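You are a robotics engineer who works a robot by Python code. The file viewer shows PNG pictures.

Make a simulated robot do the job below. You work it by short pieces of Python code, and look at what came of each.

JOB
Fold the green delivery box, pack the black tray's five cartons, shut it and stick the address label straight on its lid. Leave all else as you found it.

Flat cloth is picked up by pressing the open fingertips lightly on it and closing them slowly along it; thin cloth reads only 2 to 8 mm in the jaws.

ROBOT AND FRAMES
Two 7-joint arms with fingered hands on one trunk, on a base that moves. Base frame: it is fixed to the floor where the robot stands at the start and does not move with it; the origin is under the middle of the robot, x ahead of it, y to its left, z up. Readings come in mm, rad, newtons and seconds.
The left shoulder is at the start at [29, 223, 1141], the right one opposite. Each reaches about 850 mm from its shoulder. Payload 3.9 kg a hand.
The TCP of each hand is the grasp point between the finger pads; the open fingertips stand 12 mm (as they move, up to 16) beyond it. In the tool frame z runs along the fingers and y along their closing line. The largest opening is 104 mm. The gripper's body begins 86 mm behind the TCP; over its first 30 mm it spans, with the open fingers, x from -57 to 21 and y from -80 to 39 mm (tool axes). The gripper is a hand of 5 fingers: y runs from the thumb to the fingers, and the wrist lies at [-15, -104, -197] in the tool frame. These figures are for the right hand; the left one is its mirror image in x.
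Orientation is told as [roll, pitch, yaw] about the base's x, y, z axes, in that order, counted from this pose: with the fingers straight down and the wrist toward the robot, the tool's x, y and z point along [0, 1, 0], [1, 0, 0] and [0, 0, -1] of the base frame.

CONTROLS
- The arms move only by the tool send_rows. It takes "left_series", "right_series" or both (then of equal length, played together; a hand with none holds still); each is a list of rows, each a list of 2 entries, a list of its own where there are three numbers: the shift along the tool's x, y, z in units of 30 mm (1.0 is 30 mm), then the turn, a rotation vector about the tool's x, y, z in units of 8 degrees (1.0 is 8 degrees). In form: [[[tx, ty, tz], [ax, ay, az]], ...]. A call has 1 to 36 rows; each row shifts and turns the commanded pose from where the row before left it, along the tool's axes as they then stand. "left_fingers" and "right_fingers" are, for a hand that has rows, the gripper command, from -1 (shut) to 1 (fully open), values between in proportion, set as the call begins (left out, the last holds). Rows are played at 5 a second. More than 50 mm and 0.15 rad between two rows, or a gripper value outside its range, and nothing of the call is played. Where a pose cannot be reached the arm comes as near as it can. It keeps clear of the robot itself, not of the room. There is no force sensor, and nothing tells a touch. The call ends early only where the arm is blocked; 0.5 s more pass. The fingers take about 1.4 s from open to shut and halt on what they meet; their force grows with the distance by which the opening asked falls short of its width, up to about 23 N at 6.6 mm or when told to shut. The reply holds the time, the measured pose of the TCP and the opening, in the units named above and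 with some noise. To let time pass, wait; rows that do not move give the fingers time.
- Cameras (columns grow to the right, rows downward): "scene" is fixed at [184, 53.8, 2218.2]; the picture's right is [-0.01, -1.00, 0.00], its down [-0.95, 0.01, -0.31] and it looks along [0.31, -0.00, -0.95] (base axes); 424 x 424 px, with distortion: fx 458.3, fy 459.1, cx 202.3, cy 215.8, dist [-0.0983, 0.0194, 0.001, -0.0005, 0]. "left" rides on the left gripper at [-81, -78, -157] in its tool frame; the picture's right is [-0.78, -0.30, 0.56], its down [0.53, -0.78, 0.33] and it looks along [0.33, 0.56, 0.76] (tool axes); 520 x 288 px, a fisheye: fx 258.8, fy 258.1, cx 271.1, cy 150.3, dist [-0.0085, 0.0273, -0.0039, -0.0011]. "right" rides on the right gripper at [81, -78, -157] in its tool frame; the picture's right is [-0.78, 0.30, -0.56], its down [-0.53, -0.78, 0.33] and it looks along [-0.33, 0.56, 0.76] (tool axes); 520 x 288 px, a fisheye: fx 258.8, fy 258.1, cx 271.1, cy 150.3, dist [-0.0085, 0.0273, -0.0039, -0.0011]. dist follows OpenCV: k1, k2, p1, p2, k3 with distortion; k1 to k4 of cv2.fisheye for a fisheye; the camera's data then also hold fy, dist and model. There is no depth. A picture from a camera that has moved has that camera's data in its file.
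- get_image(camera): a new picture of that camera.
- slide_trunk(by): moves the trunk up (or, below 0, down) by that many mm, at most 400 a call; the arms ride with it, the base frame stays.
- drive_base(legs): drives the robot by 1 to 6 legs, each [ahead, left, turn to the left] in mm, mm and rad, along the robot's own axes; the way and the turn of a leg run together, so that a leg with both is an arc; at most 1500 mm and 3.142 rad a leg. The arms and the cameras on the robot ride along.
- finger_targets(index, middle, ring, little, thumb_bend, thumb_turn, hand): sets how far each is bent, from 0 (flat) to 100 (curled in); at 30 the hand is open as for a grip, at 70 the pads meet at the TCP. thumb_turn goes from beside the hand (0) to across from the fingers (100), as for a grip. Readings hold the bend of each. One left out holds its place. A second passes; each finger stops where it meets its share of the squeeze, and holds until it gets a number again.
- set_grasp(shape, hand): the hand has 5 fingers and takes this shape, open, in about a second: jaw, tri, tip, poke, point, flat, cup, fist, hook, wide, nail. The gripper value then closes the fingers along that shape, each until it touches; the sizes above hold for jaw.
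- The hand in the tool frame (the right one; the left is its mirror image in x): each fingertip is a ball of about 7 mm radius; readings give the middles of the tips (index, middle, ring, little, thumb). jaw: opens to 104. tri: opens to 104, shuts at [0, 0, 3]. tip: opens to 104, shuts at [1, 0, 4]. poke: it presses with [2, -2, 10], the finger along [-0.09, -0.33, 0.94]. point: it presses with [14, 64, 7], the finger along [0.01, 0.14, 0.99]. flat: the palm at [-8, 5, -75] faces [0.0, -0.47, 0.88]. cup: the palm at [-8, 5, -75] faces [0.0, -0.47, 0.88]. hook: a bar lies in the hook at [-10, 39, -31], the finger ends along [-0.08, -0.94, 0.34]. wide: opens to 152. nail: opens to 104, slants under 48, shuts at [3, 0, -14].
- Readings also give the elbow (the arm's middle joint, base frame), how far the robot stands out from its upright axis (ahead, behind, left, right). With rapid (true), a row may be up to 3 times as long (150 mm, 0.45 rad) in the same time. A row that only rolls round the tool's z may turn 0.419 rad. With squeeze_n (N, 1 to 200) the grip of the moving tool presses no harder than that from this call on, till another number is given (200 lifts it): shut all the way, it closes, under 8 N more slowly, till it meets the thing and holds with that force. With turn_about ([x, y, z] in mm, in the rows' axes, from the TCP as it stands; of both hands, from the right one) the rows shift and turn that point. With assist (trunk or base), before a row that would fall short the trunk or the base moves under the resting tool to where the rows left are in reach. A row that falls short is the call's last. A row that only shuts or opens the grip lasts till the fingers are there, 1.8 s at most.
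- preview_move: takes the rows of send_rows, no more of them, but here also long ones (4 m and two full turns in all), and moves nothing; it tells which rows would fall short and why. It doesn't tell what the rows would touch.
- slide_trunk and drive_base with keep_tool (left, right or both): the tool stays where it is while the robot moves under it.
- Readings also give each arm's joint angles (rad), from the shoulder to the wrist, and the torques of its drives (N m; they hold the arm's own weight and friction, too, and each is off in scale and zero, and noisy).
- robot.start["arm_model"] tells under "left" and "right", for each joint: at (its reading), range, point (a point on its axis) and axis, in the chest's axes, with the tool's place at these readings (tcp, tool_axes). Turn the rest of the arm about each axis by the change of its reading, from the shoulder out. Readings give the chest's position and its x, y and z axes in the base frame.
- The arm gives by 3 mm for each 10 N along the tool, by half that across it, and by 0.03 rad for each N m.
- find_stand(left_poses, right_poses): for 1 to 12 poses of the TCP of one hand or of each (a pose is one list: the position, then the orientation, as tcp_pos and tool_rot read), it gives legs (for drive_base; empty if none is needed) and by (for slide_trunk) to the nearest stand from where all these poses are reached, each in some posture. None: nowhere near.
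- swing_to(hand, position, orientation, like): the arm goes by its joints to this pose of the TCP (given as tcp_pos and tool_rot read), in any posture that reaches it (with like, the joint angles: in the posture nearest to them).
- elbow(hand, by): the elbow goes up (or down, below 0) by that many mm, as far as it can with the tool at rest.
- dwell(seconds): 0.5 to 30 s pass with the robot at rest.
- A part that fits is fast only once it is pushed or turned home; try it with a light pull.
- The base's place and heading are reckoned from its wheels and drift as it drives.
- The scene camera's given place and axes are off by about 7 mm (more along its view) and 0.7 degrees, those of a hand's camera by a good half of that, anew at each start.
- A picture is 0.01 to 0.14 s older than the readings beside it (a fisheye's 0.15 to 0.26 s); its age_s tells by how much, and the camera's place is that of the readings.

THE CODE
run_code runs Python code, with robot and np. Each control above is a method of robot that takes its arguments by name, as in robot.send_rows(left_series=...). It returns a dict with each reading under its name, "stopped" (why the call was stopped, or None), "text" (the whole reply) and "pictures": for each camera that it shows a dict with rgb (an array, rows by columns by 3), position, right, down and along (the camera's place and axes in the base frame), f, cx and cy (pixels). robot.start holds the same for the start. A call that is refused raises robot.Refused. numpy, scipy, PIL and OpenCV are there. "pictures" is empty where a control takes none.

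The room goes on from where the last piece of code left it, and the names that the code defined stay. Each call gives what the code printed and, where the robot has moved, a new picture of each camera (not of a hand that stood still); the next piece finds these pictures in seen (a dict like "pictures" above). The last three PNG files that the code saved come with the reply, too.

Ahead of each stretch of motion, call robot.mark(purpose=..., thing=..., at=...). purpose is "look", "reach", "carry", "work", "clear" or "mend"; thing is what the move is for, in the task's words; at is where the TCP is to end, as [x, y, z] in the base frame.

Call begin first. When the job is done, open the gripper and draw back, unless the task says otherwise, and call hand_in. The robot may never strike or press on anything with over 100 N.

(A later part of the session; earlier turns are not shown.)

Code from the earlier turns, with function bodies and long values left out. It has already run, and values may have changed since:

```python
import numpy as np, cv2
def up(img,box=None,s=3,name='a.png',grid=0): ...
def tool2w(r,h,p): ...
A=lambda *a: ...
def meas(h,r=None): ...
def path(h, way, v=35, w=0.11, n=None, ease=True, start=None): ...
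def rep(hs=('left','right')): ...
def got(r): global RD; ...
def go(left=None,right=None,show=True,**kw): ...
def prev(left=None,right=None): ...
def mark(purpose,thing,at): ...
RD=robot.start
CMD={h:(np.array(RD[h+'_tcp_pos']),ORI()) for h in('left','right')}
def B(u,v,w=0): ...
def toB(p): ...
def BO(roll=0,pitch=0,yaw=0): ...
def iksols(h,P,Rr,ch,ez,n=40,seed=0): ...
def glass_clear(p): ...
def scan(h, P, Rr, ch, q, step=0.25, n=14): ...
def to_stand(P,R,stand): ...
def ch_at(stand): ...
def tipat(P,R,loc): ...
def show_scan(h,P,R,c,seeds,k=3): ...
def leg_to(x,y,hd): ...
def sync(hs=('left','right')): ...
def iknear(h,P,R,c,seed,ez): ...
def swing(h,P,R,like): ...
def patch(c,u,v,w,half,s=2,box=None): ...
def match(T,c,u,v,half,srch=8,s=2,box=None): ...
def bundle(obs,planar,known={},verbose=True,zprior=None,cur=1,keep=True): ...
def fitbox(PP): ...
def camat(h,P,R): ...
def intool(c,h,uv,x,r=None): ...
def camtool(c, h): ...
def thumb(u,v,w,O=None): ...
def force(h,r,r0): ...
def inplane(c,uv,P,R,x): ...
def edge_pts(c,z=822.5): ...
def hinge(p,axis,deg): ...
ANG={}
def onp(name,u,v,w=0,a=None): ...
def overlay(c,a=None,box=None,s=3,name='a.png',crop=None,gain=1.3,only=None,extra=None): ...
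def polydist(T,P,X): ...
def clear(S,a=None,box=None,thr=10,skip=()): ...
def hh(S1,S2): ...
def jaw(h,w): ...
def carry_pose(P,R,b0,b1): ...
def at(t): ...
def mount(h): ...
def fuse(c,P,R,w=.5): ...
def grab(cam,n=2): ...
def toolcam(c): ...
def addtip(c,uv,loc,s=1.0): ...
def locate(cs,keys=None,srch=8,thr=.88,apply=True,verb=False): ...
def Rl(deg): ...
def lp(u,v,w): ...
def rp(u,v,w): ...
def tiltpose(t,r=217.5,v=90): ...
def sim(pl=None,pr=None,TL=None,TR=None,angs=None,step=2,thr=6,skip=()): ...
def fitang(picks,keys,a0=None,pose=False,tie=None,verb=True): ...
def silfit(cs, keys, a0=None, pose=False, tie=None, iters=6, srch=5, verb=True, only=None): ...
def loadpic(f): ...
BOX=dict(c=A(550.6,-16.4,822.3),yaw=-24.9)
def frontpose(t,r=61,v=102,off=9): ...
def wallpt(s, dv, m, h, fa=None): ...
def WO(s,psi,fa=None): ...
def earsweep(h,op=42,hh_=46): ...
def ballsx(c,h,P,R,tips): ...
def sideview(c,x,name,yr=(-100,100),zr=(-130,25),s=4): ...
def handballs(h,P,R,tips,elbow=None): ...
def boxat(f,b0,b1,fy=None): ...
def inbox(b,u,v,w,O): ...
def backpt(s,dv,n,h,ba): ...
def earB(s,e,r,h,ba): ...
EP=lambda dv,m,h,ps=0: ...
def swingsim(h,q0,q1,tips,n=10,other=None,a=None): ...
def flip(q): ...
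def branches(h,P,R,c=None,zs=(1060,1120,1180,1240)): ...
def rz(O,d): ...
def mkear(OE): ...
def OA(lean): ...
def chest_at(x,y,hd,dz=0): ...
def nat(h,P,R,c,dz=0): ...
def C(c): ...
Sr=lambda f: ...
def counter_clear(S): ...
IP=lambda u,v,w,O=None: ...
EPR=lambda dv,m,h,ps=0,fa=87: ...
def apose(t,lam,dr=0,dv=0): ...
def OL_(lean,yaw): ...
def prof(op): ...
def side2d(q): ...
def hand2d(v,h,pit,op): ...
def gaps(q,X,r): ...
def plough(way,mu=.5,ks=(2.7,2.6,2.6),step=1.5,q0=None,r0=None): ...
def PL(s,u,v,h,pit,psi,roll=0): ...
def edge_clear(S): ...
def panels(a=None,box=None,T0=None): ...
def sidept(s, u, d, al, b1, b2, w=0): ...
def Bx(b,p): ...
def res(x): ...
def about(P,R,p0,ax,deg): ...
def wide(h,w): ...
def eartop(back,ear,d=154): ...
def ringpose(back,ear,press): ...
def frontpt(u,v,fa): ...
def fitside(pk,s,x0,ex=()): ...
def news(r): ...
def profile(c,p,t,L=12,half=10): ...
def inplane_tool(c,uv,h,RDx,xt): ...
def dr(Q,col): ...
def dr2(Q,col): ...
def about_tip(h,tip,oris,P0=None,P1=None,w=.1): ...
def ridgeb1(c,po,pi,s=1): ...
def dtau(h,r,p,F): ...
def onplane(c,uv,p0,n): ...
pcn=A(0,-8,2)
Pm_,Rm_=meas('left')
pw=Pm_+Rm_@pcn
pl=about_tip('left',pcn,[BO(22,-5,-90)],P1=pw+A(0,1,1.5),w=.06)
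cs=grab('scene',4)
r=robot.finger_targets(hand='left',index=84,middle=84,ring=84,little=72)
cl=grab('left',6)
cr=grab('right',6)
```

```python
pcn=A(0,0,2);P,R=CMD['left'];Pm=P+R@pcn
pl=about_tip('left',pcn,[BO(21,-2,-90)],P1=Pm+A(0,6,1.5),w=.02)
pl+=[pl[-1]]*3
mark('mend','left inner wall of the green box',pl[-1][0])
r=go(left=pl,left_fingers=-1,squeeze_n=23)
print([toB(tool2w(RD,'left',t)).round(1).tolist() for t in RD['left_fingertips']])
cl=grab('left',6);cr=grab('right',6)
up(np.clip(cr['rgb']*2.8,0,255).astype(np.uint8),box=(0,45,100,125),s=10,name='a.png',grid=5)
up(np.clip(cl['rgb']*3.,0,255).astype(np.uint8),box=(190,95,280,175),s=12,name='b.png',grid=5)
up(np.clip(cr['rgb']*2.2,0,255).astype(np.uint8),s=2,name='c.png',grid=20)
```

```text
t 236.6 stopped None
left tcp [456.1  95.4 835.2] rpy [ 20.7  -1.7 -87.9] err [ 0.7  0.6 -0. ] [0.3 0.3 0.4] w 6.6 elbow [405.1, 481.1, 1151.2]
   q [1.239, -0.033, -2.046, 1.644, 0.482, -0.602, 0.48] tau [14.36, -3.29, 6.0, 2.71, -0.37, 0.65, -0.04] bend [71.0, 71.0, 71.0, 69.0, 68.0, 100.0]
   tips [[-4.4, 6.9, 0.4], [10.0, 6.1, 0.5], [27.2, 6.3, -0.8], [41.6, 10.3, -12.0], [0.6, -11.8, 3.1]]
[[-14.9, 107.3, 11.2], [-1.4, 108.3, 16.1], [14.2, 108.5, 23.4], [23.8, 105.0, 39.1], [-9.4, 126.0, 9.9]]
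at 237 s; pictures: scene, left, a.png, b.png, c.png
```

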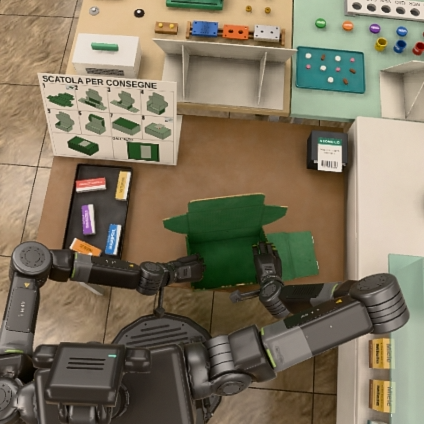

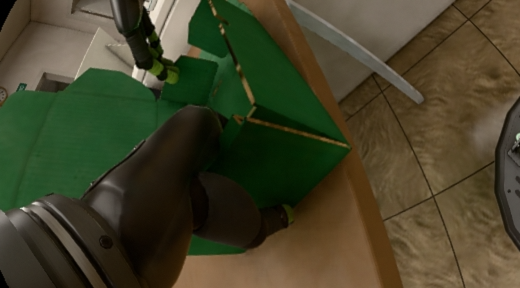

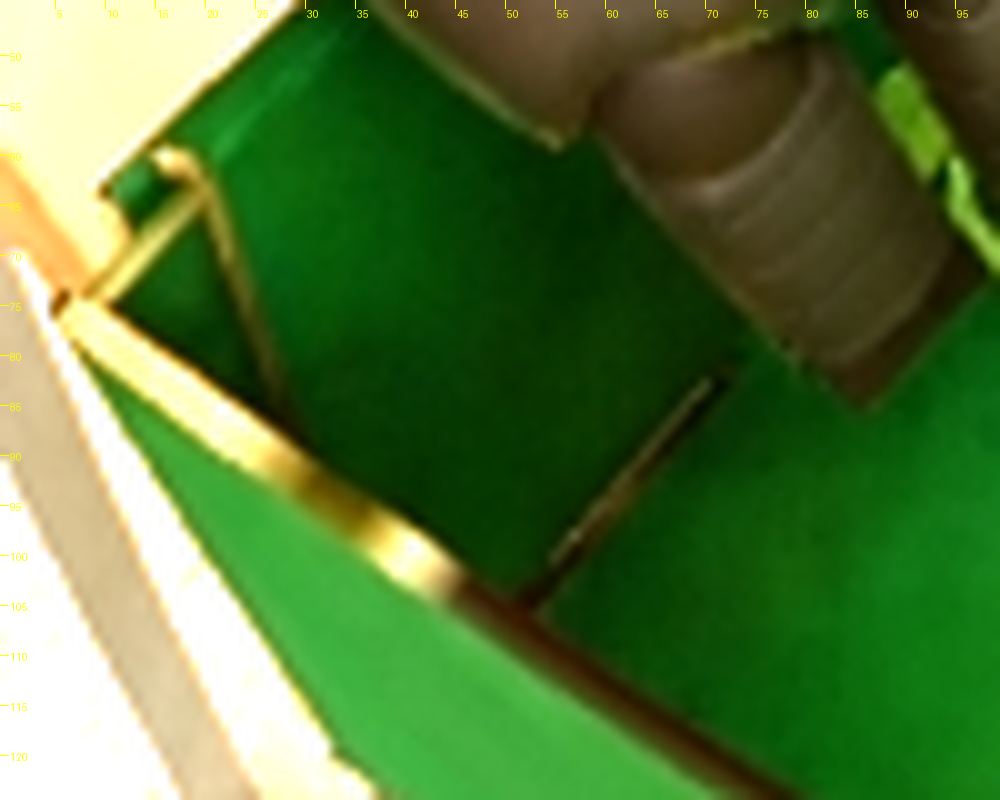

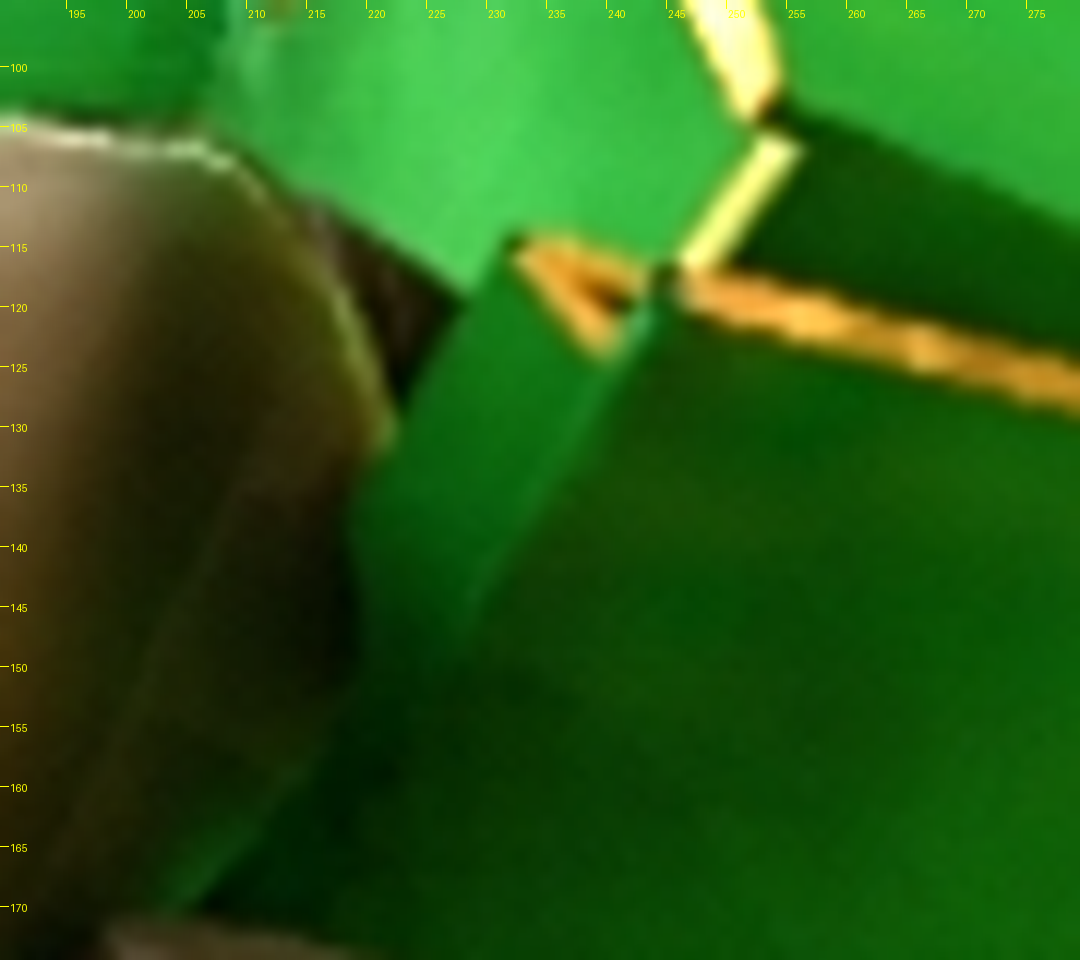

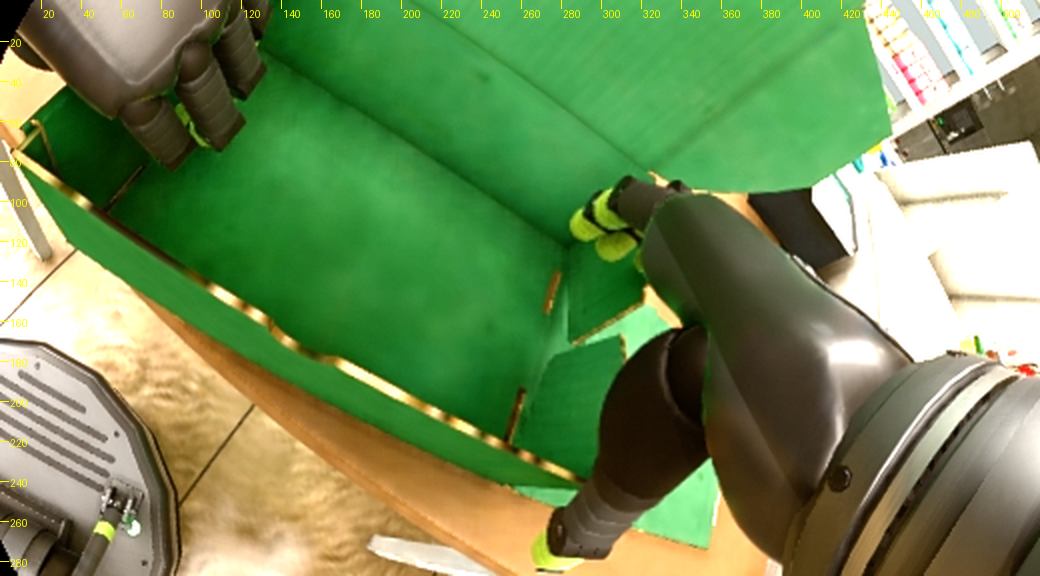

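```python
cs=grab('scene',4)
up(np.clip(cl['rgb']*2.2,0,255).astype(np.uint8),box=(130,0,380,220),s=5,name='a.png',grid=10)
up(np.clip(cr['rgb']*2.2,0,255).astype(np.uint8),box=(200,70,380,288),s=5,name='b.png',grid=10)
up(np.clip(cs['rgb']*1.5,0,255).astype(np.uint8),box=(150,180,330,310),s=6,name='c.png',grid=10)
rep(('right',))
```

```text
t 236.6 stopped None
right tcp [ 435.7 -103.4  886.1] rpy [-0.1 -1.5  3.2] err [-0.1  2.1  0.8] [-0.1  0.  -0.1] w 123.9 elbow [287.5, -286.4, 1336.2]
   q [-0.511, 1.878, -0.623, 2.367, 2.817, 0.78, -0.969] tau [5.29, 11.7, 3.43, 1.67, -0.47, 0.42, 0.11] bend [20.0, 21.0, 18.0, 9.0, 7.0, 100.0]
   tips [[6.0, 74.6, -7.7], [-11.0, 76.4, -7.1], [-29.8, 77.1, -14.0], [-44.1, 72.4, -31.1], [-27.4, -60.3, -5.2]]
at 237 s; pictures: a.png, b.png, c.png
```

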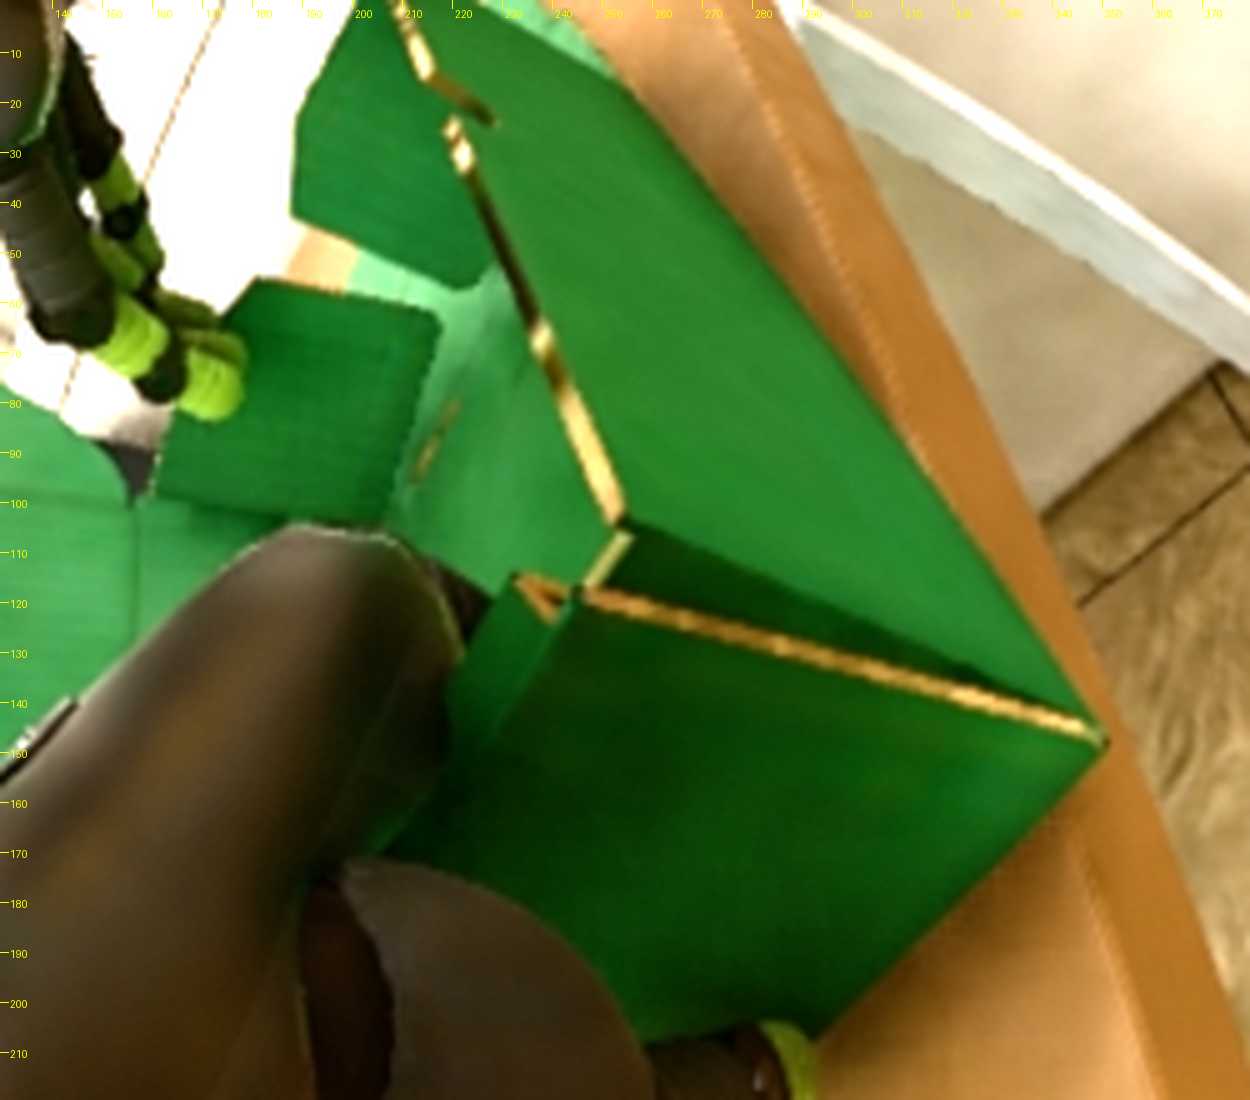

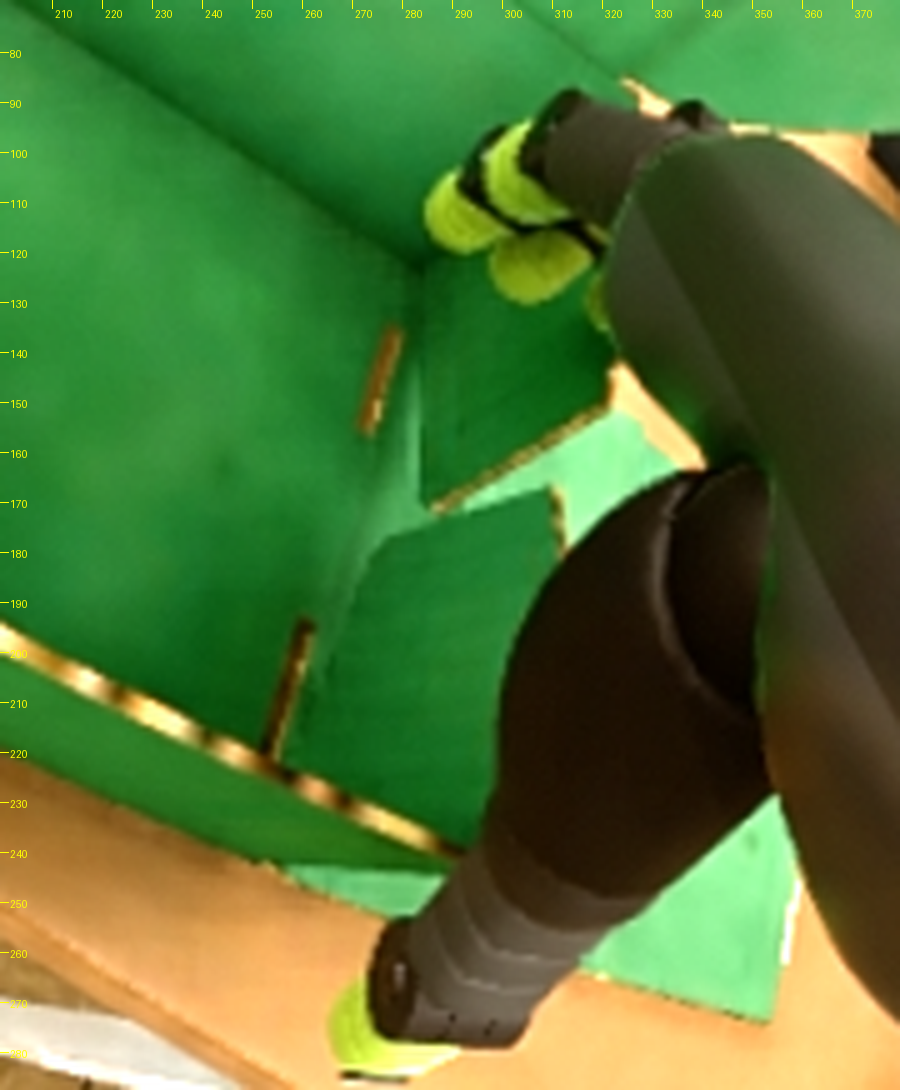

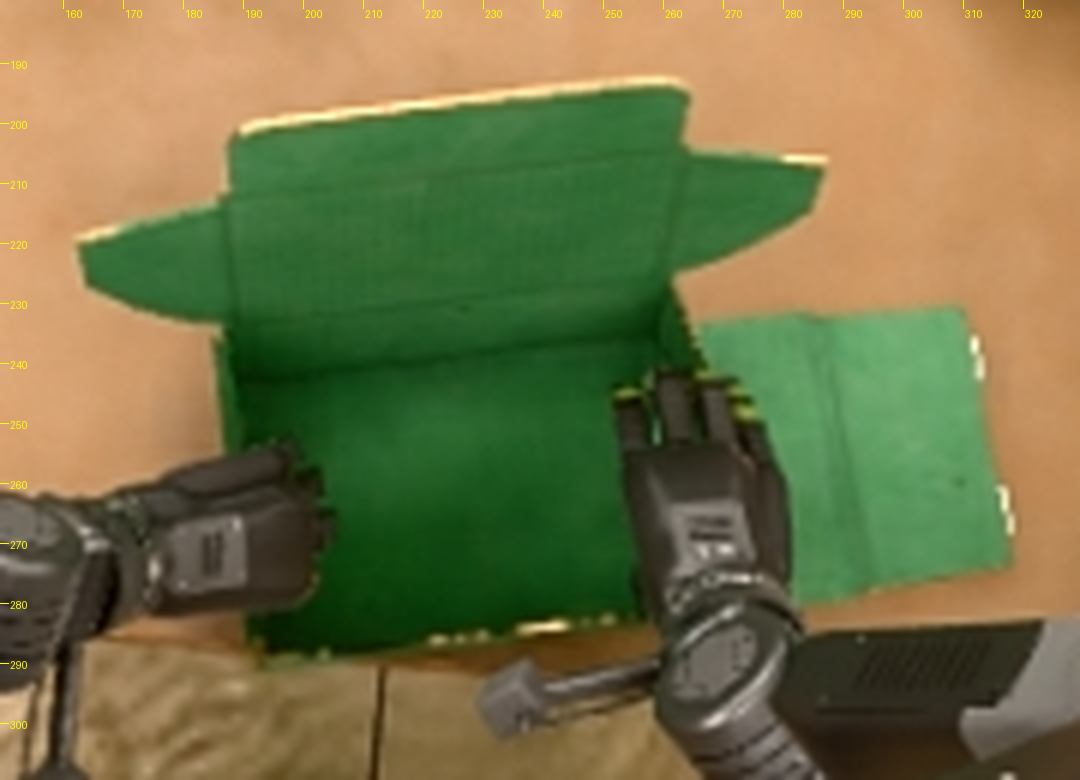

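```python
RDa=dict(RD)
pcn=A(0,-2.5,2);P,R=CMD['left'];Pm=P+R@pcn
pl=about_tip('left',pcn,[BO(33.5,-4,-89)],P1=Pm+A(0,4,-29),w=.045)
pl+=[pl[-1]]*2
r=prev(left=pl)
mark('work','top of the left inner wall',pl[-1][0])
r=go(left=pl);news(r)
print([toB(tool2w(RD,'left',t)).round(1).tolist() for t in RD['left_fingertips']],force('left',RD,RDa))
cl=grab('left',6);cr=grab('right',6)
up(np.clip(cr['rgb']*2.8,0,255).astype(np.uint8),box=(0,45,100,125),s=10,name='a.png',grid=5)
up(np.clip(cl['rgb']*3.,0,255).astype(np.uint8),box=(175,90,265,170),s=12,name='b.png',grid=5)
```

```text
8 rows: every row is in reach
left fingertips at the last pose, as now bent (base frame): [[452.0, 92.0, 804.0], [465.0, 94.0, 813.0], [478.0, 95.0, 824.0], [484.0, 93.0, 841.0], [457.0, 111.0, 805.0]]
STOPPED time: 238.6
left_tcp_pos: [455.0, 91.5, 836.5]
left_tool_rot: [0.505, -0.074, -1.515]
left_width: 5.5
left_shape: jaw
left_bend: [71.0, 70.0, 69.0, 70.0, 68.0, 100.0]
left_fingertips: [[-5.3, 8.1, 0.8], [9.5, 8.6, 3.6], [27.0, 8.7, 0.4], [42.9, 9.3, -11.5], [1.2, -10.9, 3.1]]
left_joint angles: [1.101, 0.009, -1.984, 1.689, 0.187, -0.731, 0.515]
left_joint torques: [11.53, -2.77, 3.74, 2.9, -0.36, 0.17, -0.12]
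left_elbow: [385.2, 487.5, 1110.5]
right_tcp_pos: [435.4, -104.4, 885.9]
right_tool_rot: [-0.002, -0.026, 0.056]
right_width: 124.0
right_shape: fingers
right_bend: [20.0, 21.0, 18.0, 9.0, 7.0, 100.0]
right_fingertips: [[6.0, 74.6, -7.7], [-11.0, 76.4, -7.1], [-29.8, 77.1, -14.0], [-44.1, 72.4, -31.1], [-27.4, -60.3, -5.2]]
right_joint angles: [-0.51, 1.88, -0.623, 2.368, 2.817, 0.78, -0.969]
right_joint torques: [4.68, 10.95, 3.49, 1.51, -0.52, 0.45, 0.1]
right_elbow: [288.0, -285.6, 1335.7]
left joints allow a turn about the tool's z of: [0.698, -1.396]
trunk travel left (down, up): [-380.0, 11.0]
robot x, y, heading: [122.3, 234.6, 0.177]
stands out: [372.0, 311.0, 283.0, 617.0]
chest position: [96.3, 225.9, 1264.6]
chest axes: [[0.9846, 0.1747, -0.0006], [-0.1747, 0.9846, 0.0019], [0.0009, -0.0018, 1.0]]
stopped in row 7 (left hand): the arm was blocked; the commanded pose is now the measured one
t 238.6 stopped stopped in row 7 (left hand): the arm was blocked; the commanded pose is now the measured one
left tcp [455.   91.5 836.5] rpy [ 28.9  -4.2 -86.8] err [-0.1 -7.3 30.4] [-0.5  4.5  0.3] w 5.5 elbow [385.2, 487.5, 1110.5]
   q [1.101, 0.009, -1.984, 1.689, 0.187, -0.731, 0.515] tau [11.53, -2.77, 3.74, 2.9, -0.36, 0.17, -0.12] bend [71.0, 70.0, 69.0, 70.0, 68.0, 100.0]
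   tips [[-5.3, 8.1, 0.8], [9.5, 8.6, 3.6], [27.0, 8.7, 0.4], [42.9, 9.3, -11.5], [1.2, -10.9, 3.1]]
NEW {"left joints allow a turn about the tool's z of": [0.698, -1.396], 'stopped in row 7 (left hand)': 'the arm was blocked; the commanded pose is now the measured one'}
[[-16.2, 102.0, 11.5], [-1.9, 102.2, 16.3], [11.9, 103.3, 27.5], [20.0, 104.3, 45.6], [-9.9, 121.2, 11.3]] [-1.6  3.  -1.9]
at 239 s; pictures: scene, left, a.png, b.png
```

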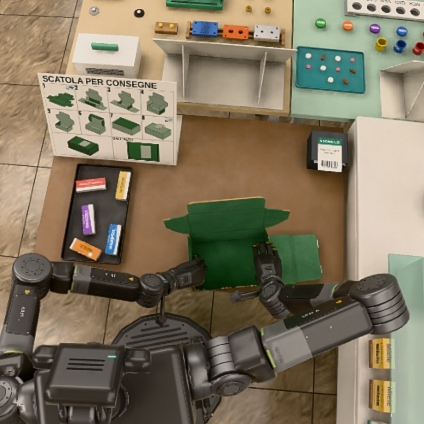

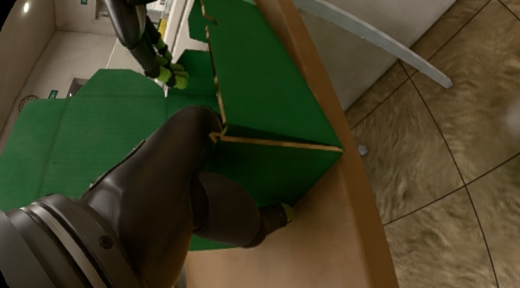

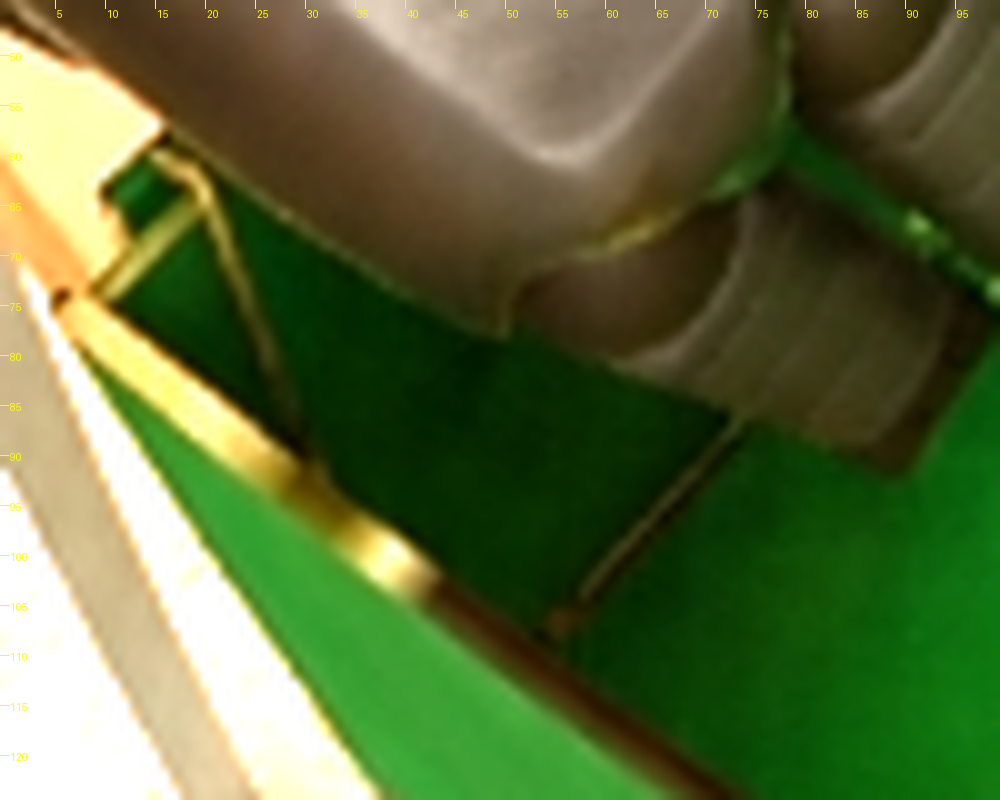

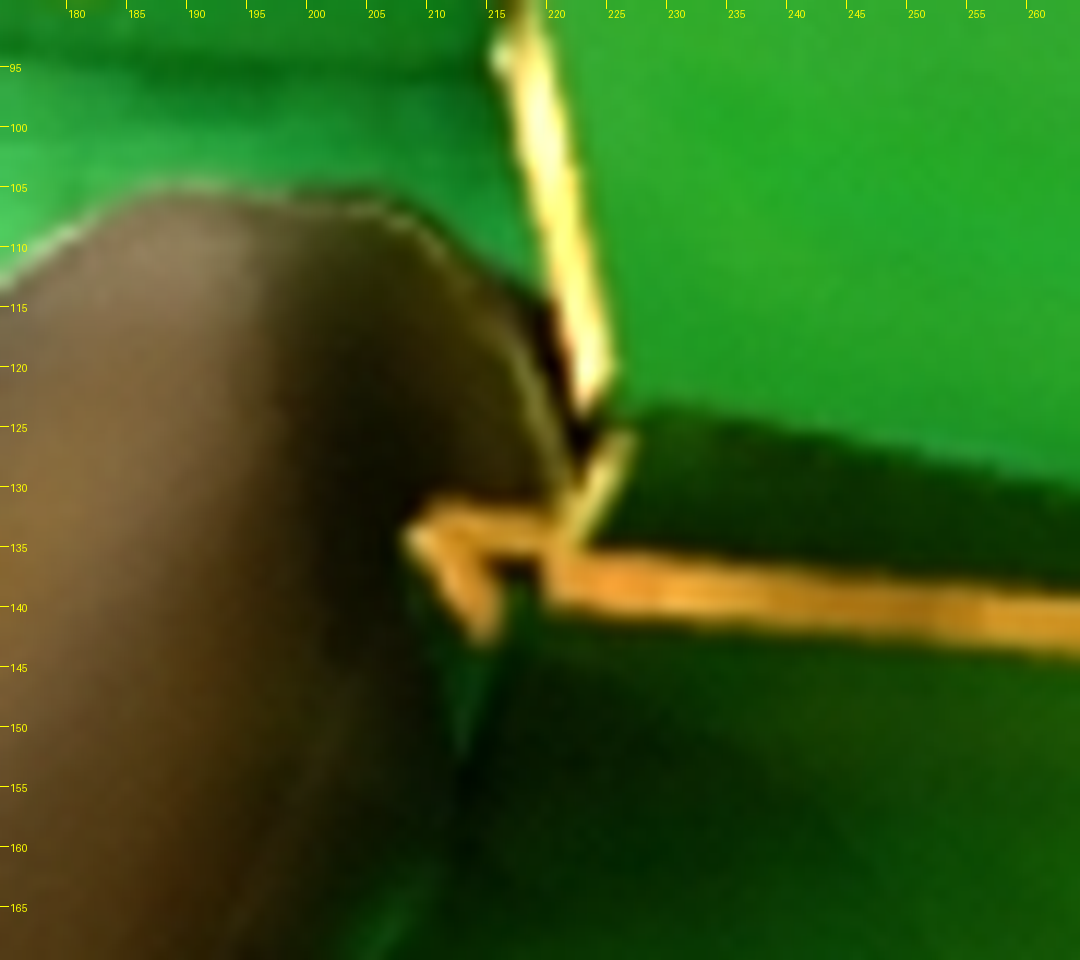

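```python
sync(('left',))
print(ridgeb1(cl,(214.5,142),(211,134)))
cs=grab('scene',4)
a,bx=silfit([cs,cr],['back','lid'],dict(back=86,lid=-1.5),pose=True,only=('lid','tuck','flapL','flapR','outR','inR','ridgeR'),srch=8)
overlay(cs,a,bx,s=6,name='c.png',crop=(150,180,330,310),gain=1.5)
overlay(cr,a,bx,s=2,name='b.png',gain=2)
overlay(cl,a,bx,s=4,name='a.png',gain=2,crop=(130,0,380,220))
```

```text
(74, np.float64(4.9))
{'back': (82.0, 1.0), 'lid': (3.9, 1.2)} [474.5 -24.4 822.3] 4.33 n [137, 23] med 0.34
at 239 s; pictures: c.png, b.png, a.png
```

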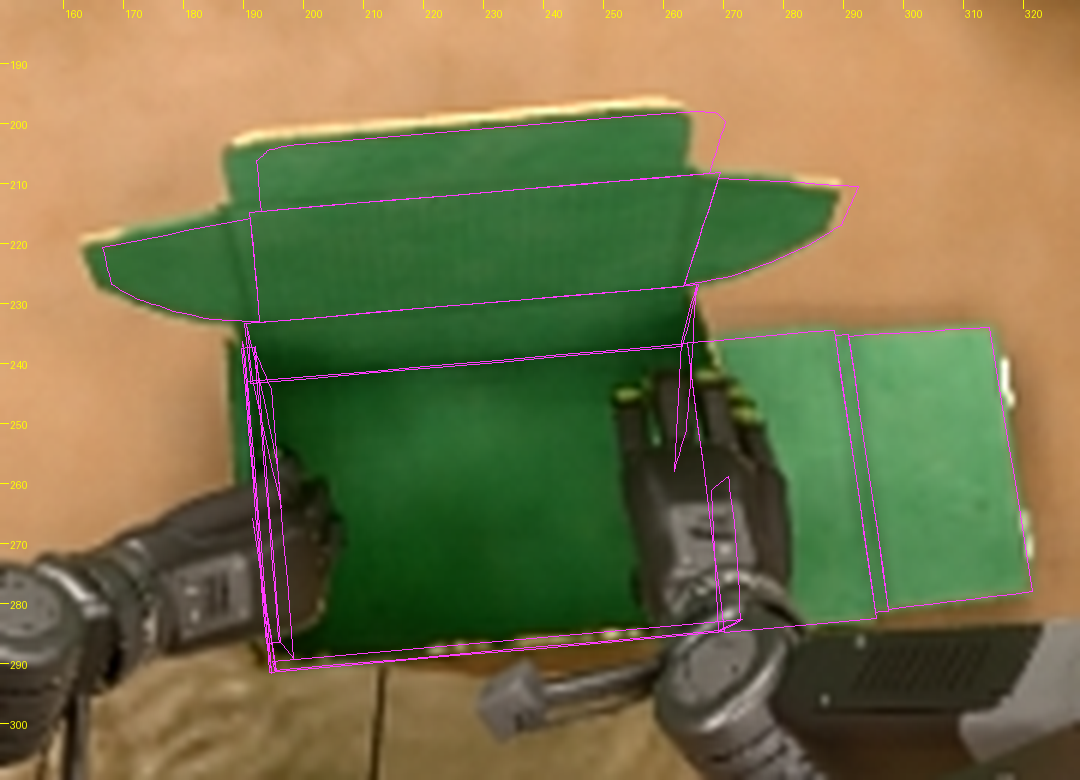

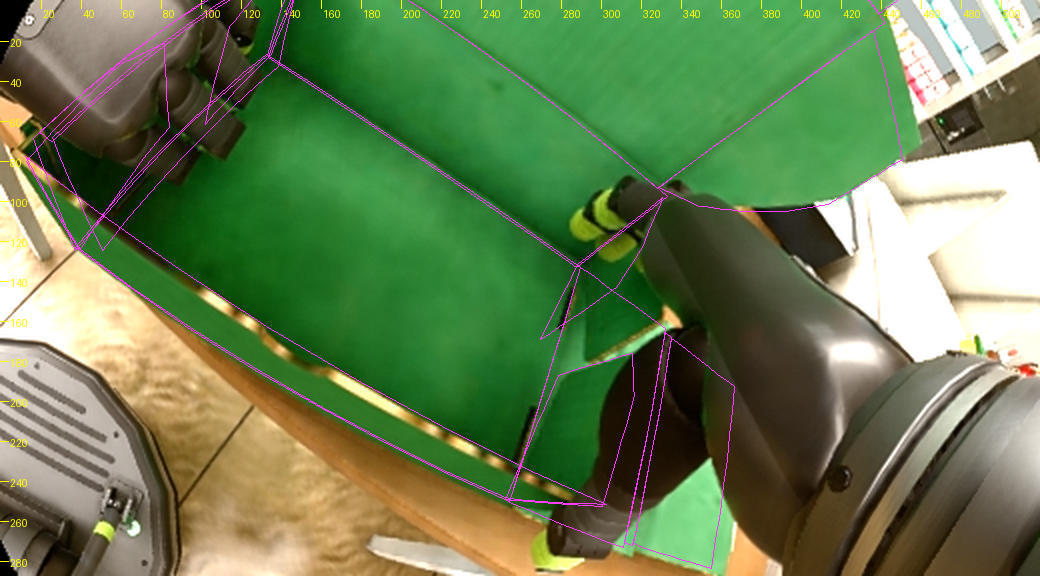

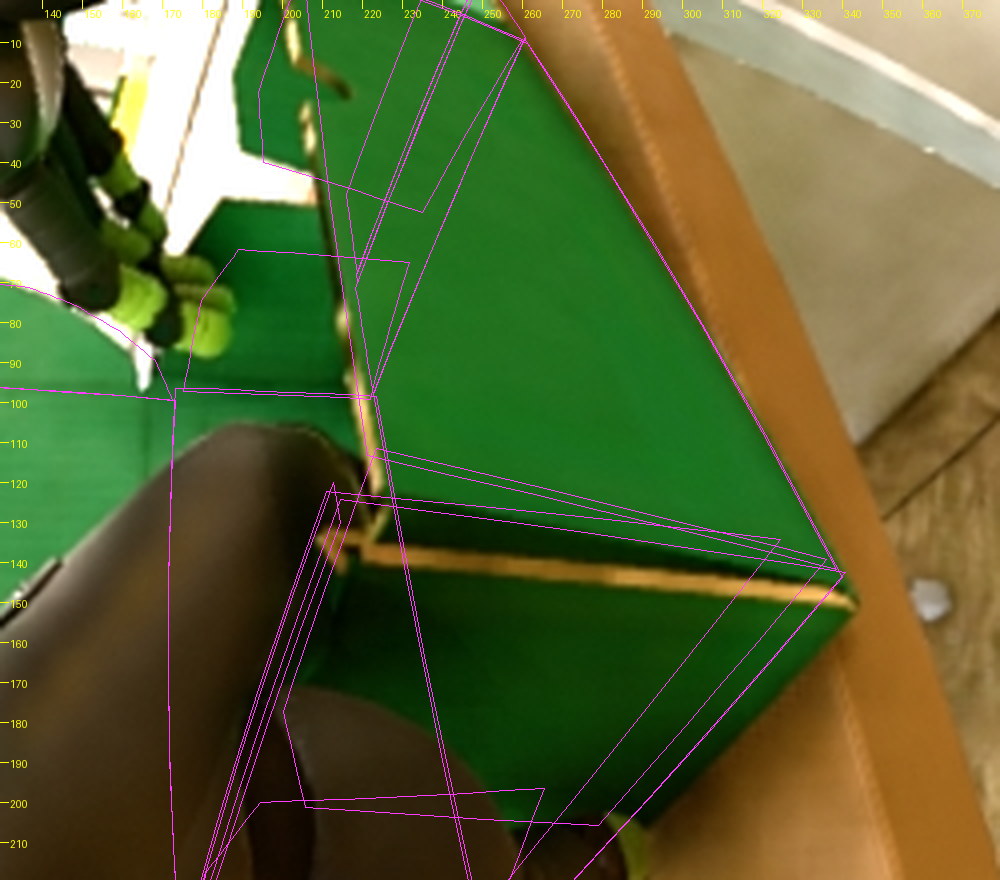

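```python
pk=[(cl,(343.5,151),'base',-76.5,117),(cl,(226,123),'front',-154,114.5),(cl,(220,138),'outL',-77,196),(cl,(185,49),'earBR',137,-187),(cl,(189.5,37),'earFR',-138,-187),(cl,(165,97),'lid',155,-107),
(cr,(33,122),'base',-76.5,117),(cr,(5.5,75.5),'front',-154,114.5),(cr,(10,63.5),'outL',-77,196),(cr,(295,180),'earBR',79,-187),(cr,(460,72),'flapR',271,-176),
(cs,(186.5,213),'lid',302,107),(cs,(265,207.5),'lid',302,-107),(cs,(162.5,220),'flapL',271,176),(cs,(290,209.5),'flapR',271,-176),(cs,(188,233.5),'back',155,114.5),(cs,(264.5,226.5),'back',155,-114.5),(cs,(315.5,234),'inR',71,-279),(cs,(321.5,277.5),'inR',-71,-279)]
a,bx=fitang(pk,['front','back','lid','earBR','earFR','outL','tipL','outR'],dict(front=84,back=86,lid=-1,outL=89,tipL=2,earBR=70,outR=0.1),pose=True)
print(bx)
overlay(cs,a,bx,s=6,name='c.png',crop=(150,180,330,310),gain=1.5)
overlay(cr,a,bx,s=2,name='b.png',gain=2)
overlay(cl,a,bx,s=4,name='a.png',gain=2,crop=(130,0,380,220))
```

```text
{'front': 83.6, 'back': 82.8, 'lid': 2.3, 'earBR': 76.3, 'earFR': 86.6, 'outL': 89.3, 'tipL': 2.4, 'outR': 4.1} [ 2.  -3.3  1.7] res [-0.9 -1.9 -1.7 -0.6 -3.6 -0.4 -1.4 -0.  -1.4 -0.   2.5  1.2  0.9 -1.3
 -1.8 -1.7 -1.1 -1.2 -0.9  2.4 -2.2 -2.5  0.7  1.8  1.2  0.9  0.8  0.7
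  0.2  1.4  0.8  0.4  0.5  1.2  0.4 -0.2  0.9  1.3]
{'c': array([472.35764179, -21.69841645, 822.3       ]), 'yaw': np.float64(3.3390410850593897)}
at 239 s; pictures: c.png, b.png, a.png
```

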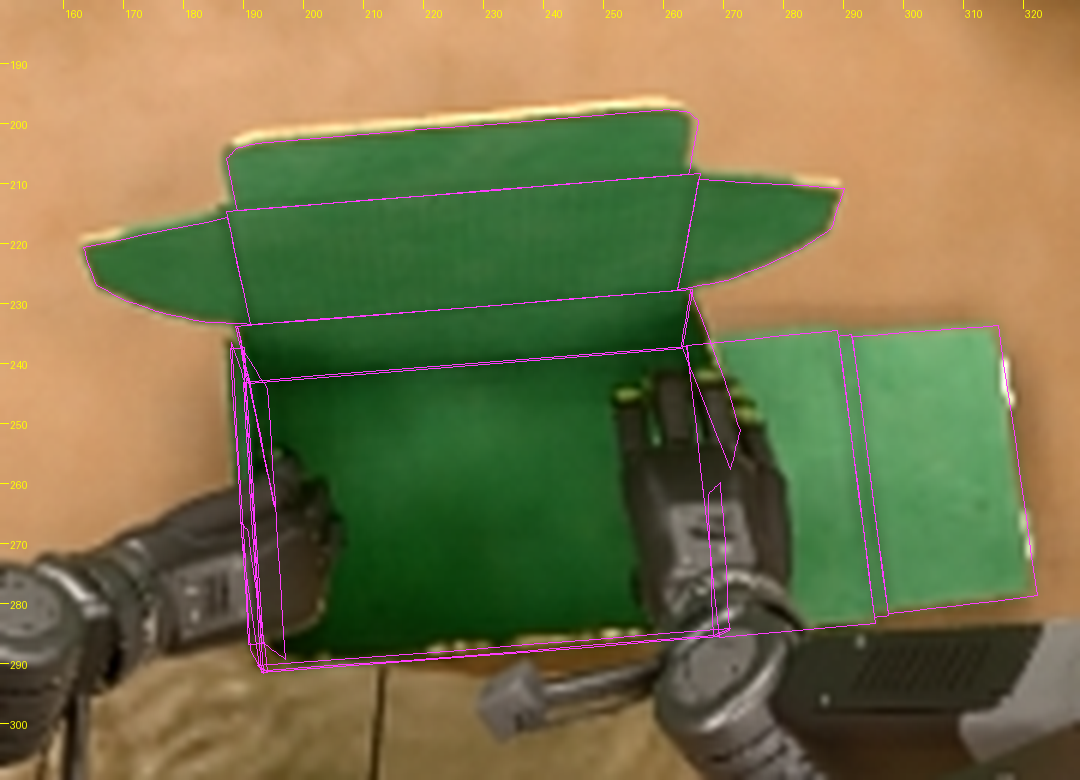

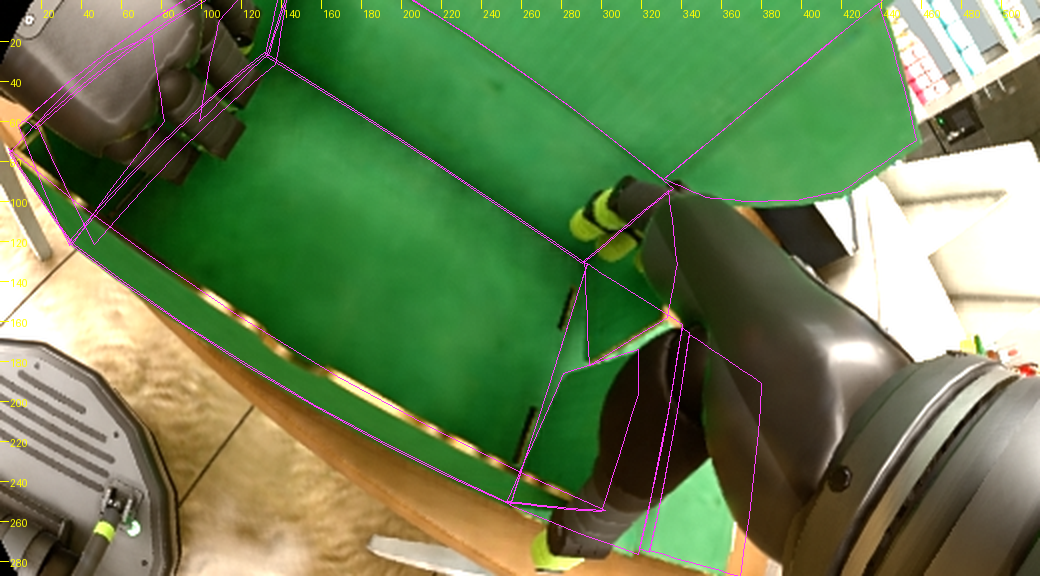

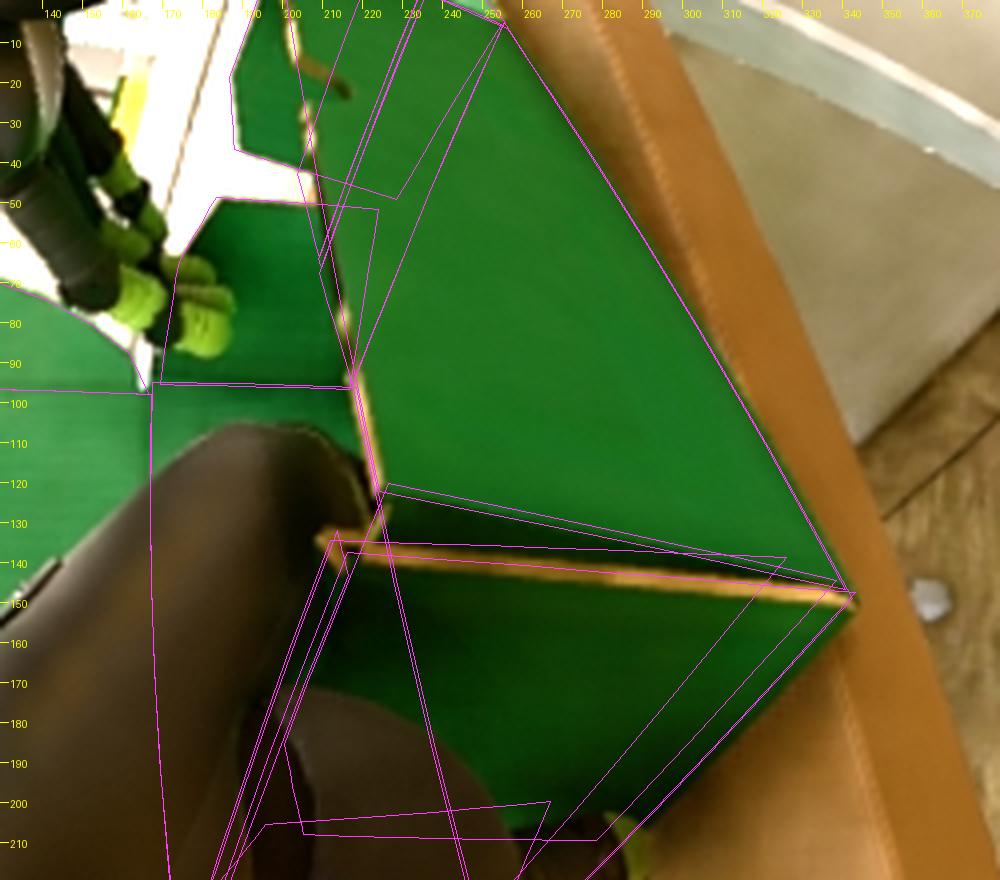

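```python
BOX.update(c=bx['c'].copy(),yaw=bx['yaw']);ANG.update(front=83.6,back=84,lid=0,earBR=82,earFR=86.5,outL=90,rollL=180)
pcn=A(0,-1.5,2);P,R=CMD['left'];Pm=P+R@pcn;print(toB(Pm))
pl=about_tip('left',pcn,[BO(19,-1,-90)],P1=Pm+A(0,0,-1),w=.05)
W130=wide('right',131);print(W130)
O_=BO(0,-9,0);ring=W130[2]
def ringpose(back,ear,press,d=157):
    t=eartop(back,ear,d)+A(0,0,7-press)
    return (t-O_@ring,O_)
hv=ringpose(84,82,-13)
P,R=CMD['right']
pr=path('right',[(P+A(0,0,17),R),hv],v=12,w=.06)
print(toB(P).round(1),toB(hv[0]).round(1),len(pr))
for p_,R_ in pr: print(clear(handballs('right',p_,R_,W130),thr=6))
print(clear(handballs('right',*ringpose(84,82,1),W130),thr=6))
r=prev(left=pl,right=pr)
```

```text
[ -9.76401255 115.38131217  12.3435426 ]
[[  6.         73.484375   -5.6484375]
 [-11.         73.484375   -4.6484375]
 [-28.         73.921875   -8.0859375]
 [-44.6875     69.234375  -28.2109375]
 [  0.        -74.203125   -6.3671875]]
[-41.4 -81.5  63. ] [-29.6 -92.4  75.6] 5




front/thumb:5
front/thumb:-2 earBR/ringT:-2
5 rows: every row is in reach
left fingertips at the last pose, as now bent (base frame): [[453.0, 83.0, 833.0], [468.0, 84.0, 836.0], [483.0, 84.0, 844.0], [494.0, 85.0, 861.0], [458.0, 103.0, 832.0]]
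right fingertips at the last pose, as now bent (base frame): [[520.0, -105.0, 918.0], [522.0, -122.0, 917.0], [523.0, -139.0, 925.0], [516.0, -155.0, 941.0], [389.0, -145.0, 894.0]]
at 239 s; pictures: scene
```

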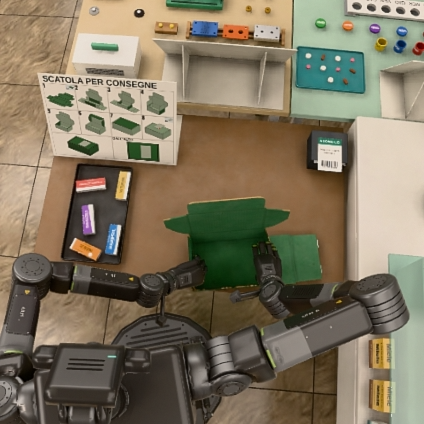

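```python
mark('mend','front and back walls of the green box',hv[0])
r=go(left=pl,right=pr,right_fingers=2*132/152-1)
cl=grab('left',3);cr=grab('right',3);cs=grab('scene',3)
overlay(cs,s=6,name='c.png',crop=(150,180,330,310),gain=1.5)
overlay(cr,s=2,name='b.png',gain=2)
overlay(cl,s=4,name='a.png',gain=2,crop=(130,0,380,220))
```

```text
t 240.7 stopped None
left tcp [455.   91.3 835.2] rpy [ 19.9  -1.  -86.9] err [-0.3 -0.1 -0.4] [ 0.  -0.9 -0.2] w 5.4 elbow [399.0, 482.2, 1138.0]
   q [1.187, -0.03, -1.984, 1.621, 0.536, -0.646, 0.387] tau [13.57, -3.29, 6.48, 2.03, -0.4, 0.65, 0.13] bend [70.0, 70.0, 70.0, 70.0, 69.0, 100.0]
   tips [[-4.6, 9.1, 1.4], [10.4, 8.9, 2.6], [26.9, 8.5, 0.0], [41.2, 6.9, -13.1], [0.9, -9.7, 2.5]]
right tcp [ 448.5 -114.5  898.9] rpy [-0.1 -9.1  3.2] err [0.3 1.2 1. ] [-0.1 -0.1 -0.2] w 131.6 elbow [276.2, -285.2, 1334.4]
   q [-0.417, 1.868, -0.768, 2.36, 2.59, 0.852, -0.834] tau [4.95, 12.56, 3.24, 1.91, -0.54, 0.67, 0.12] bend [22.0, 22.0, 21.0, 13.0, 0.0, 100.0]
   tips [[5.2, 73.8, -6.9], [-11.8, 73.2, -4.5], [-26.9, 74.1, -8.1], [-43.0, 69.6, -28.3], [-0.8, -73.1, -6.1]]
at 241 s; pictures: scene, right, left, c.png, b.png, a.png
```

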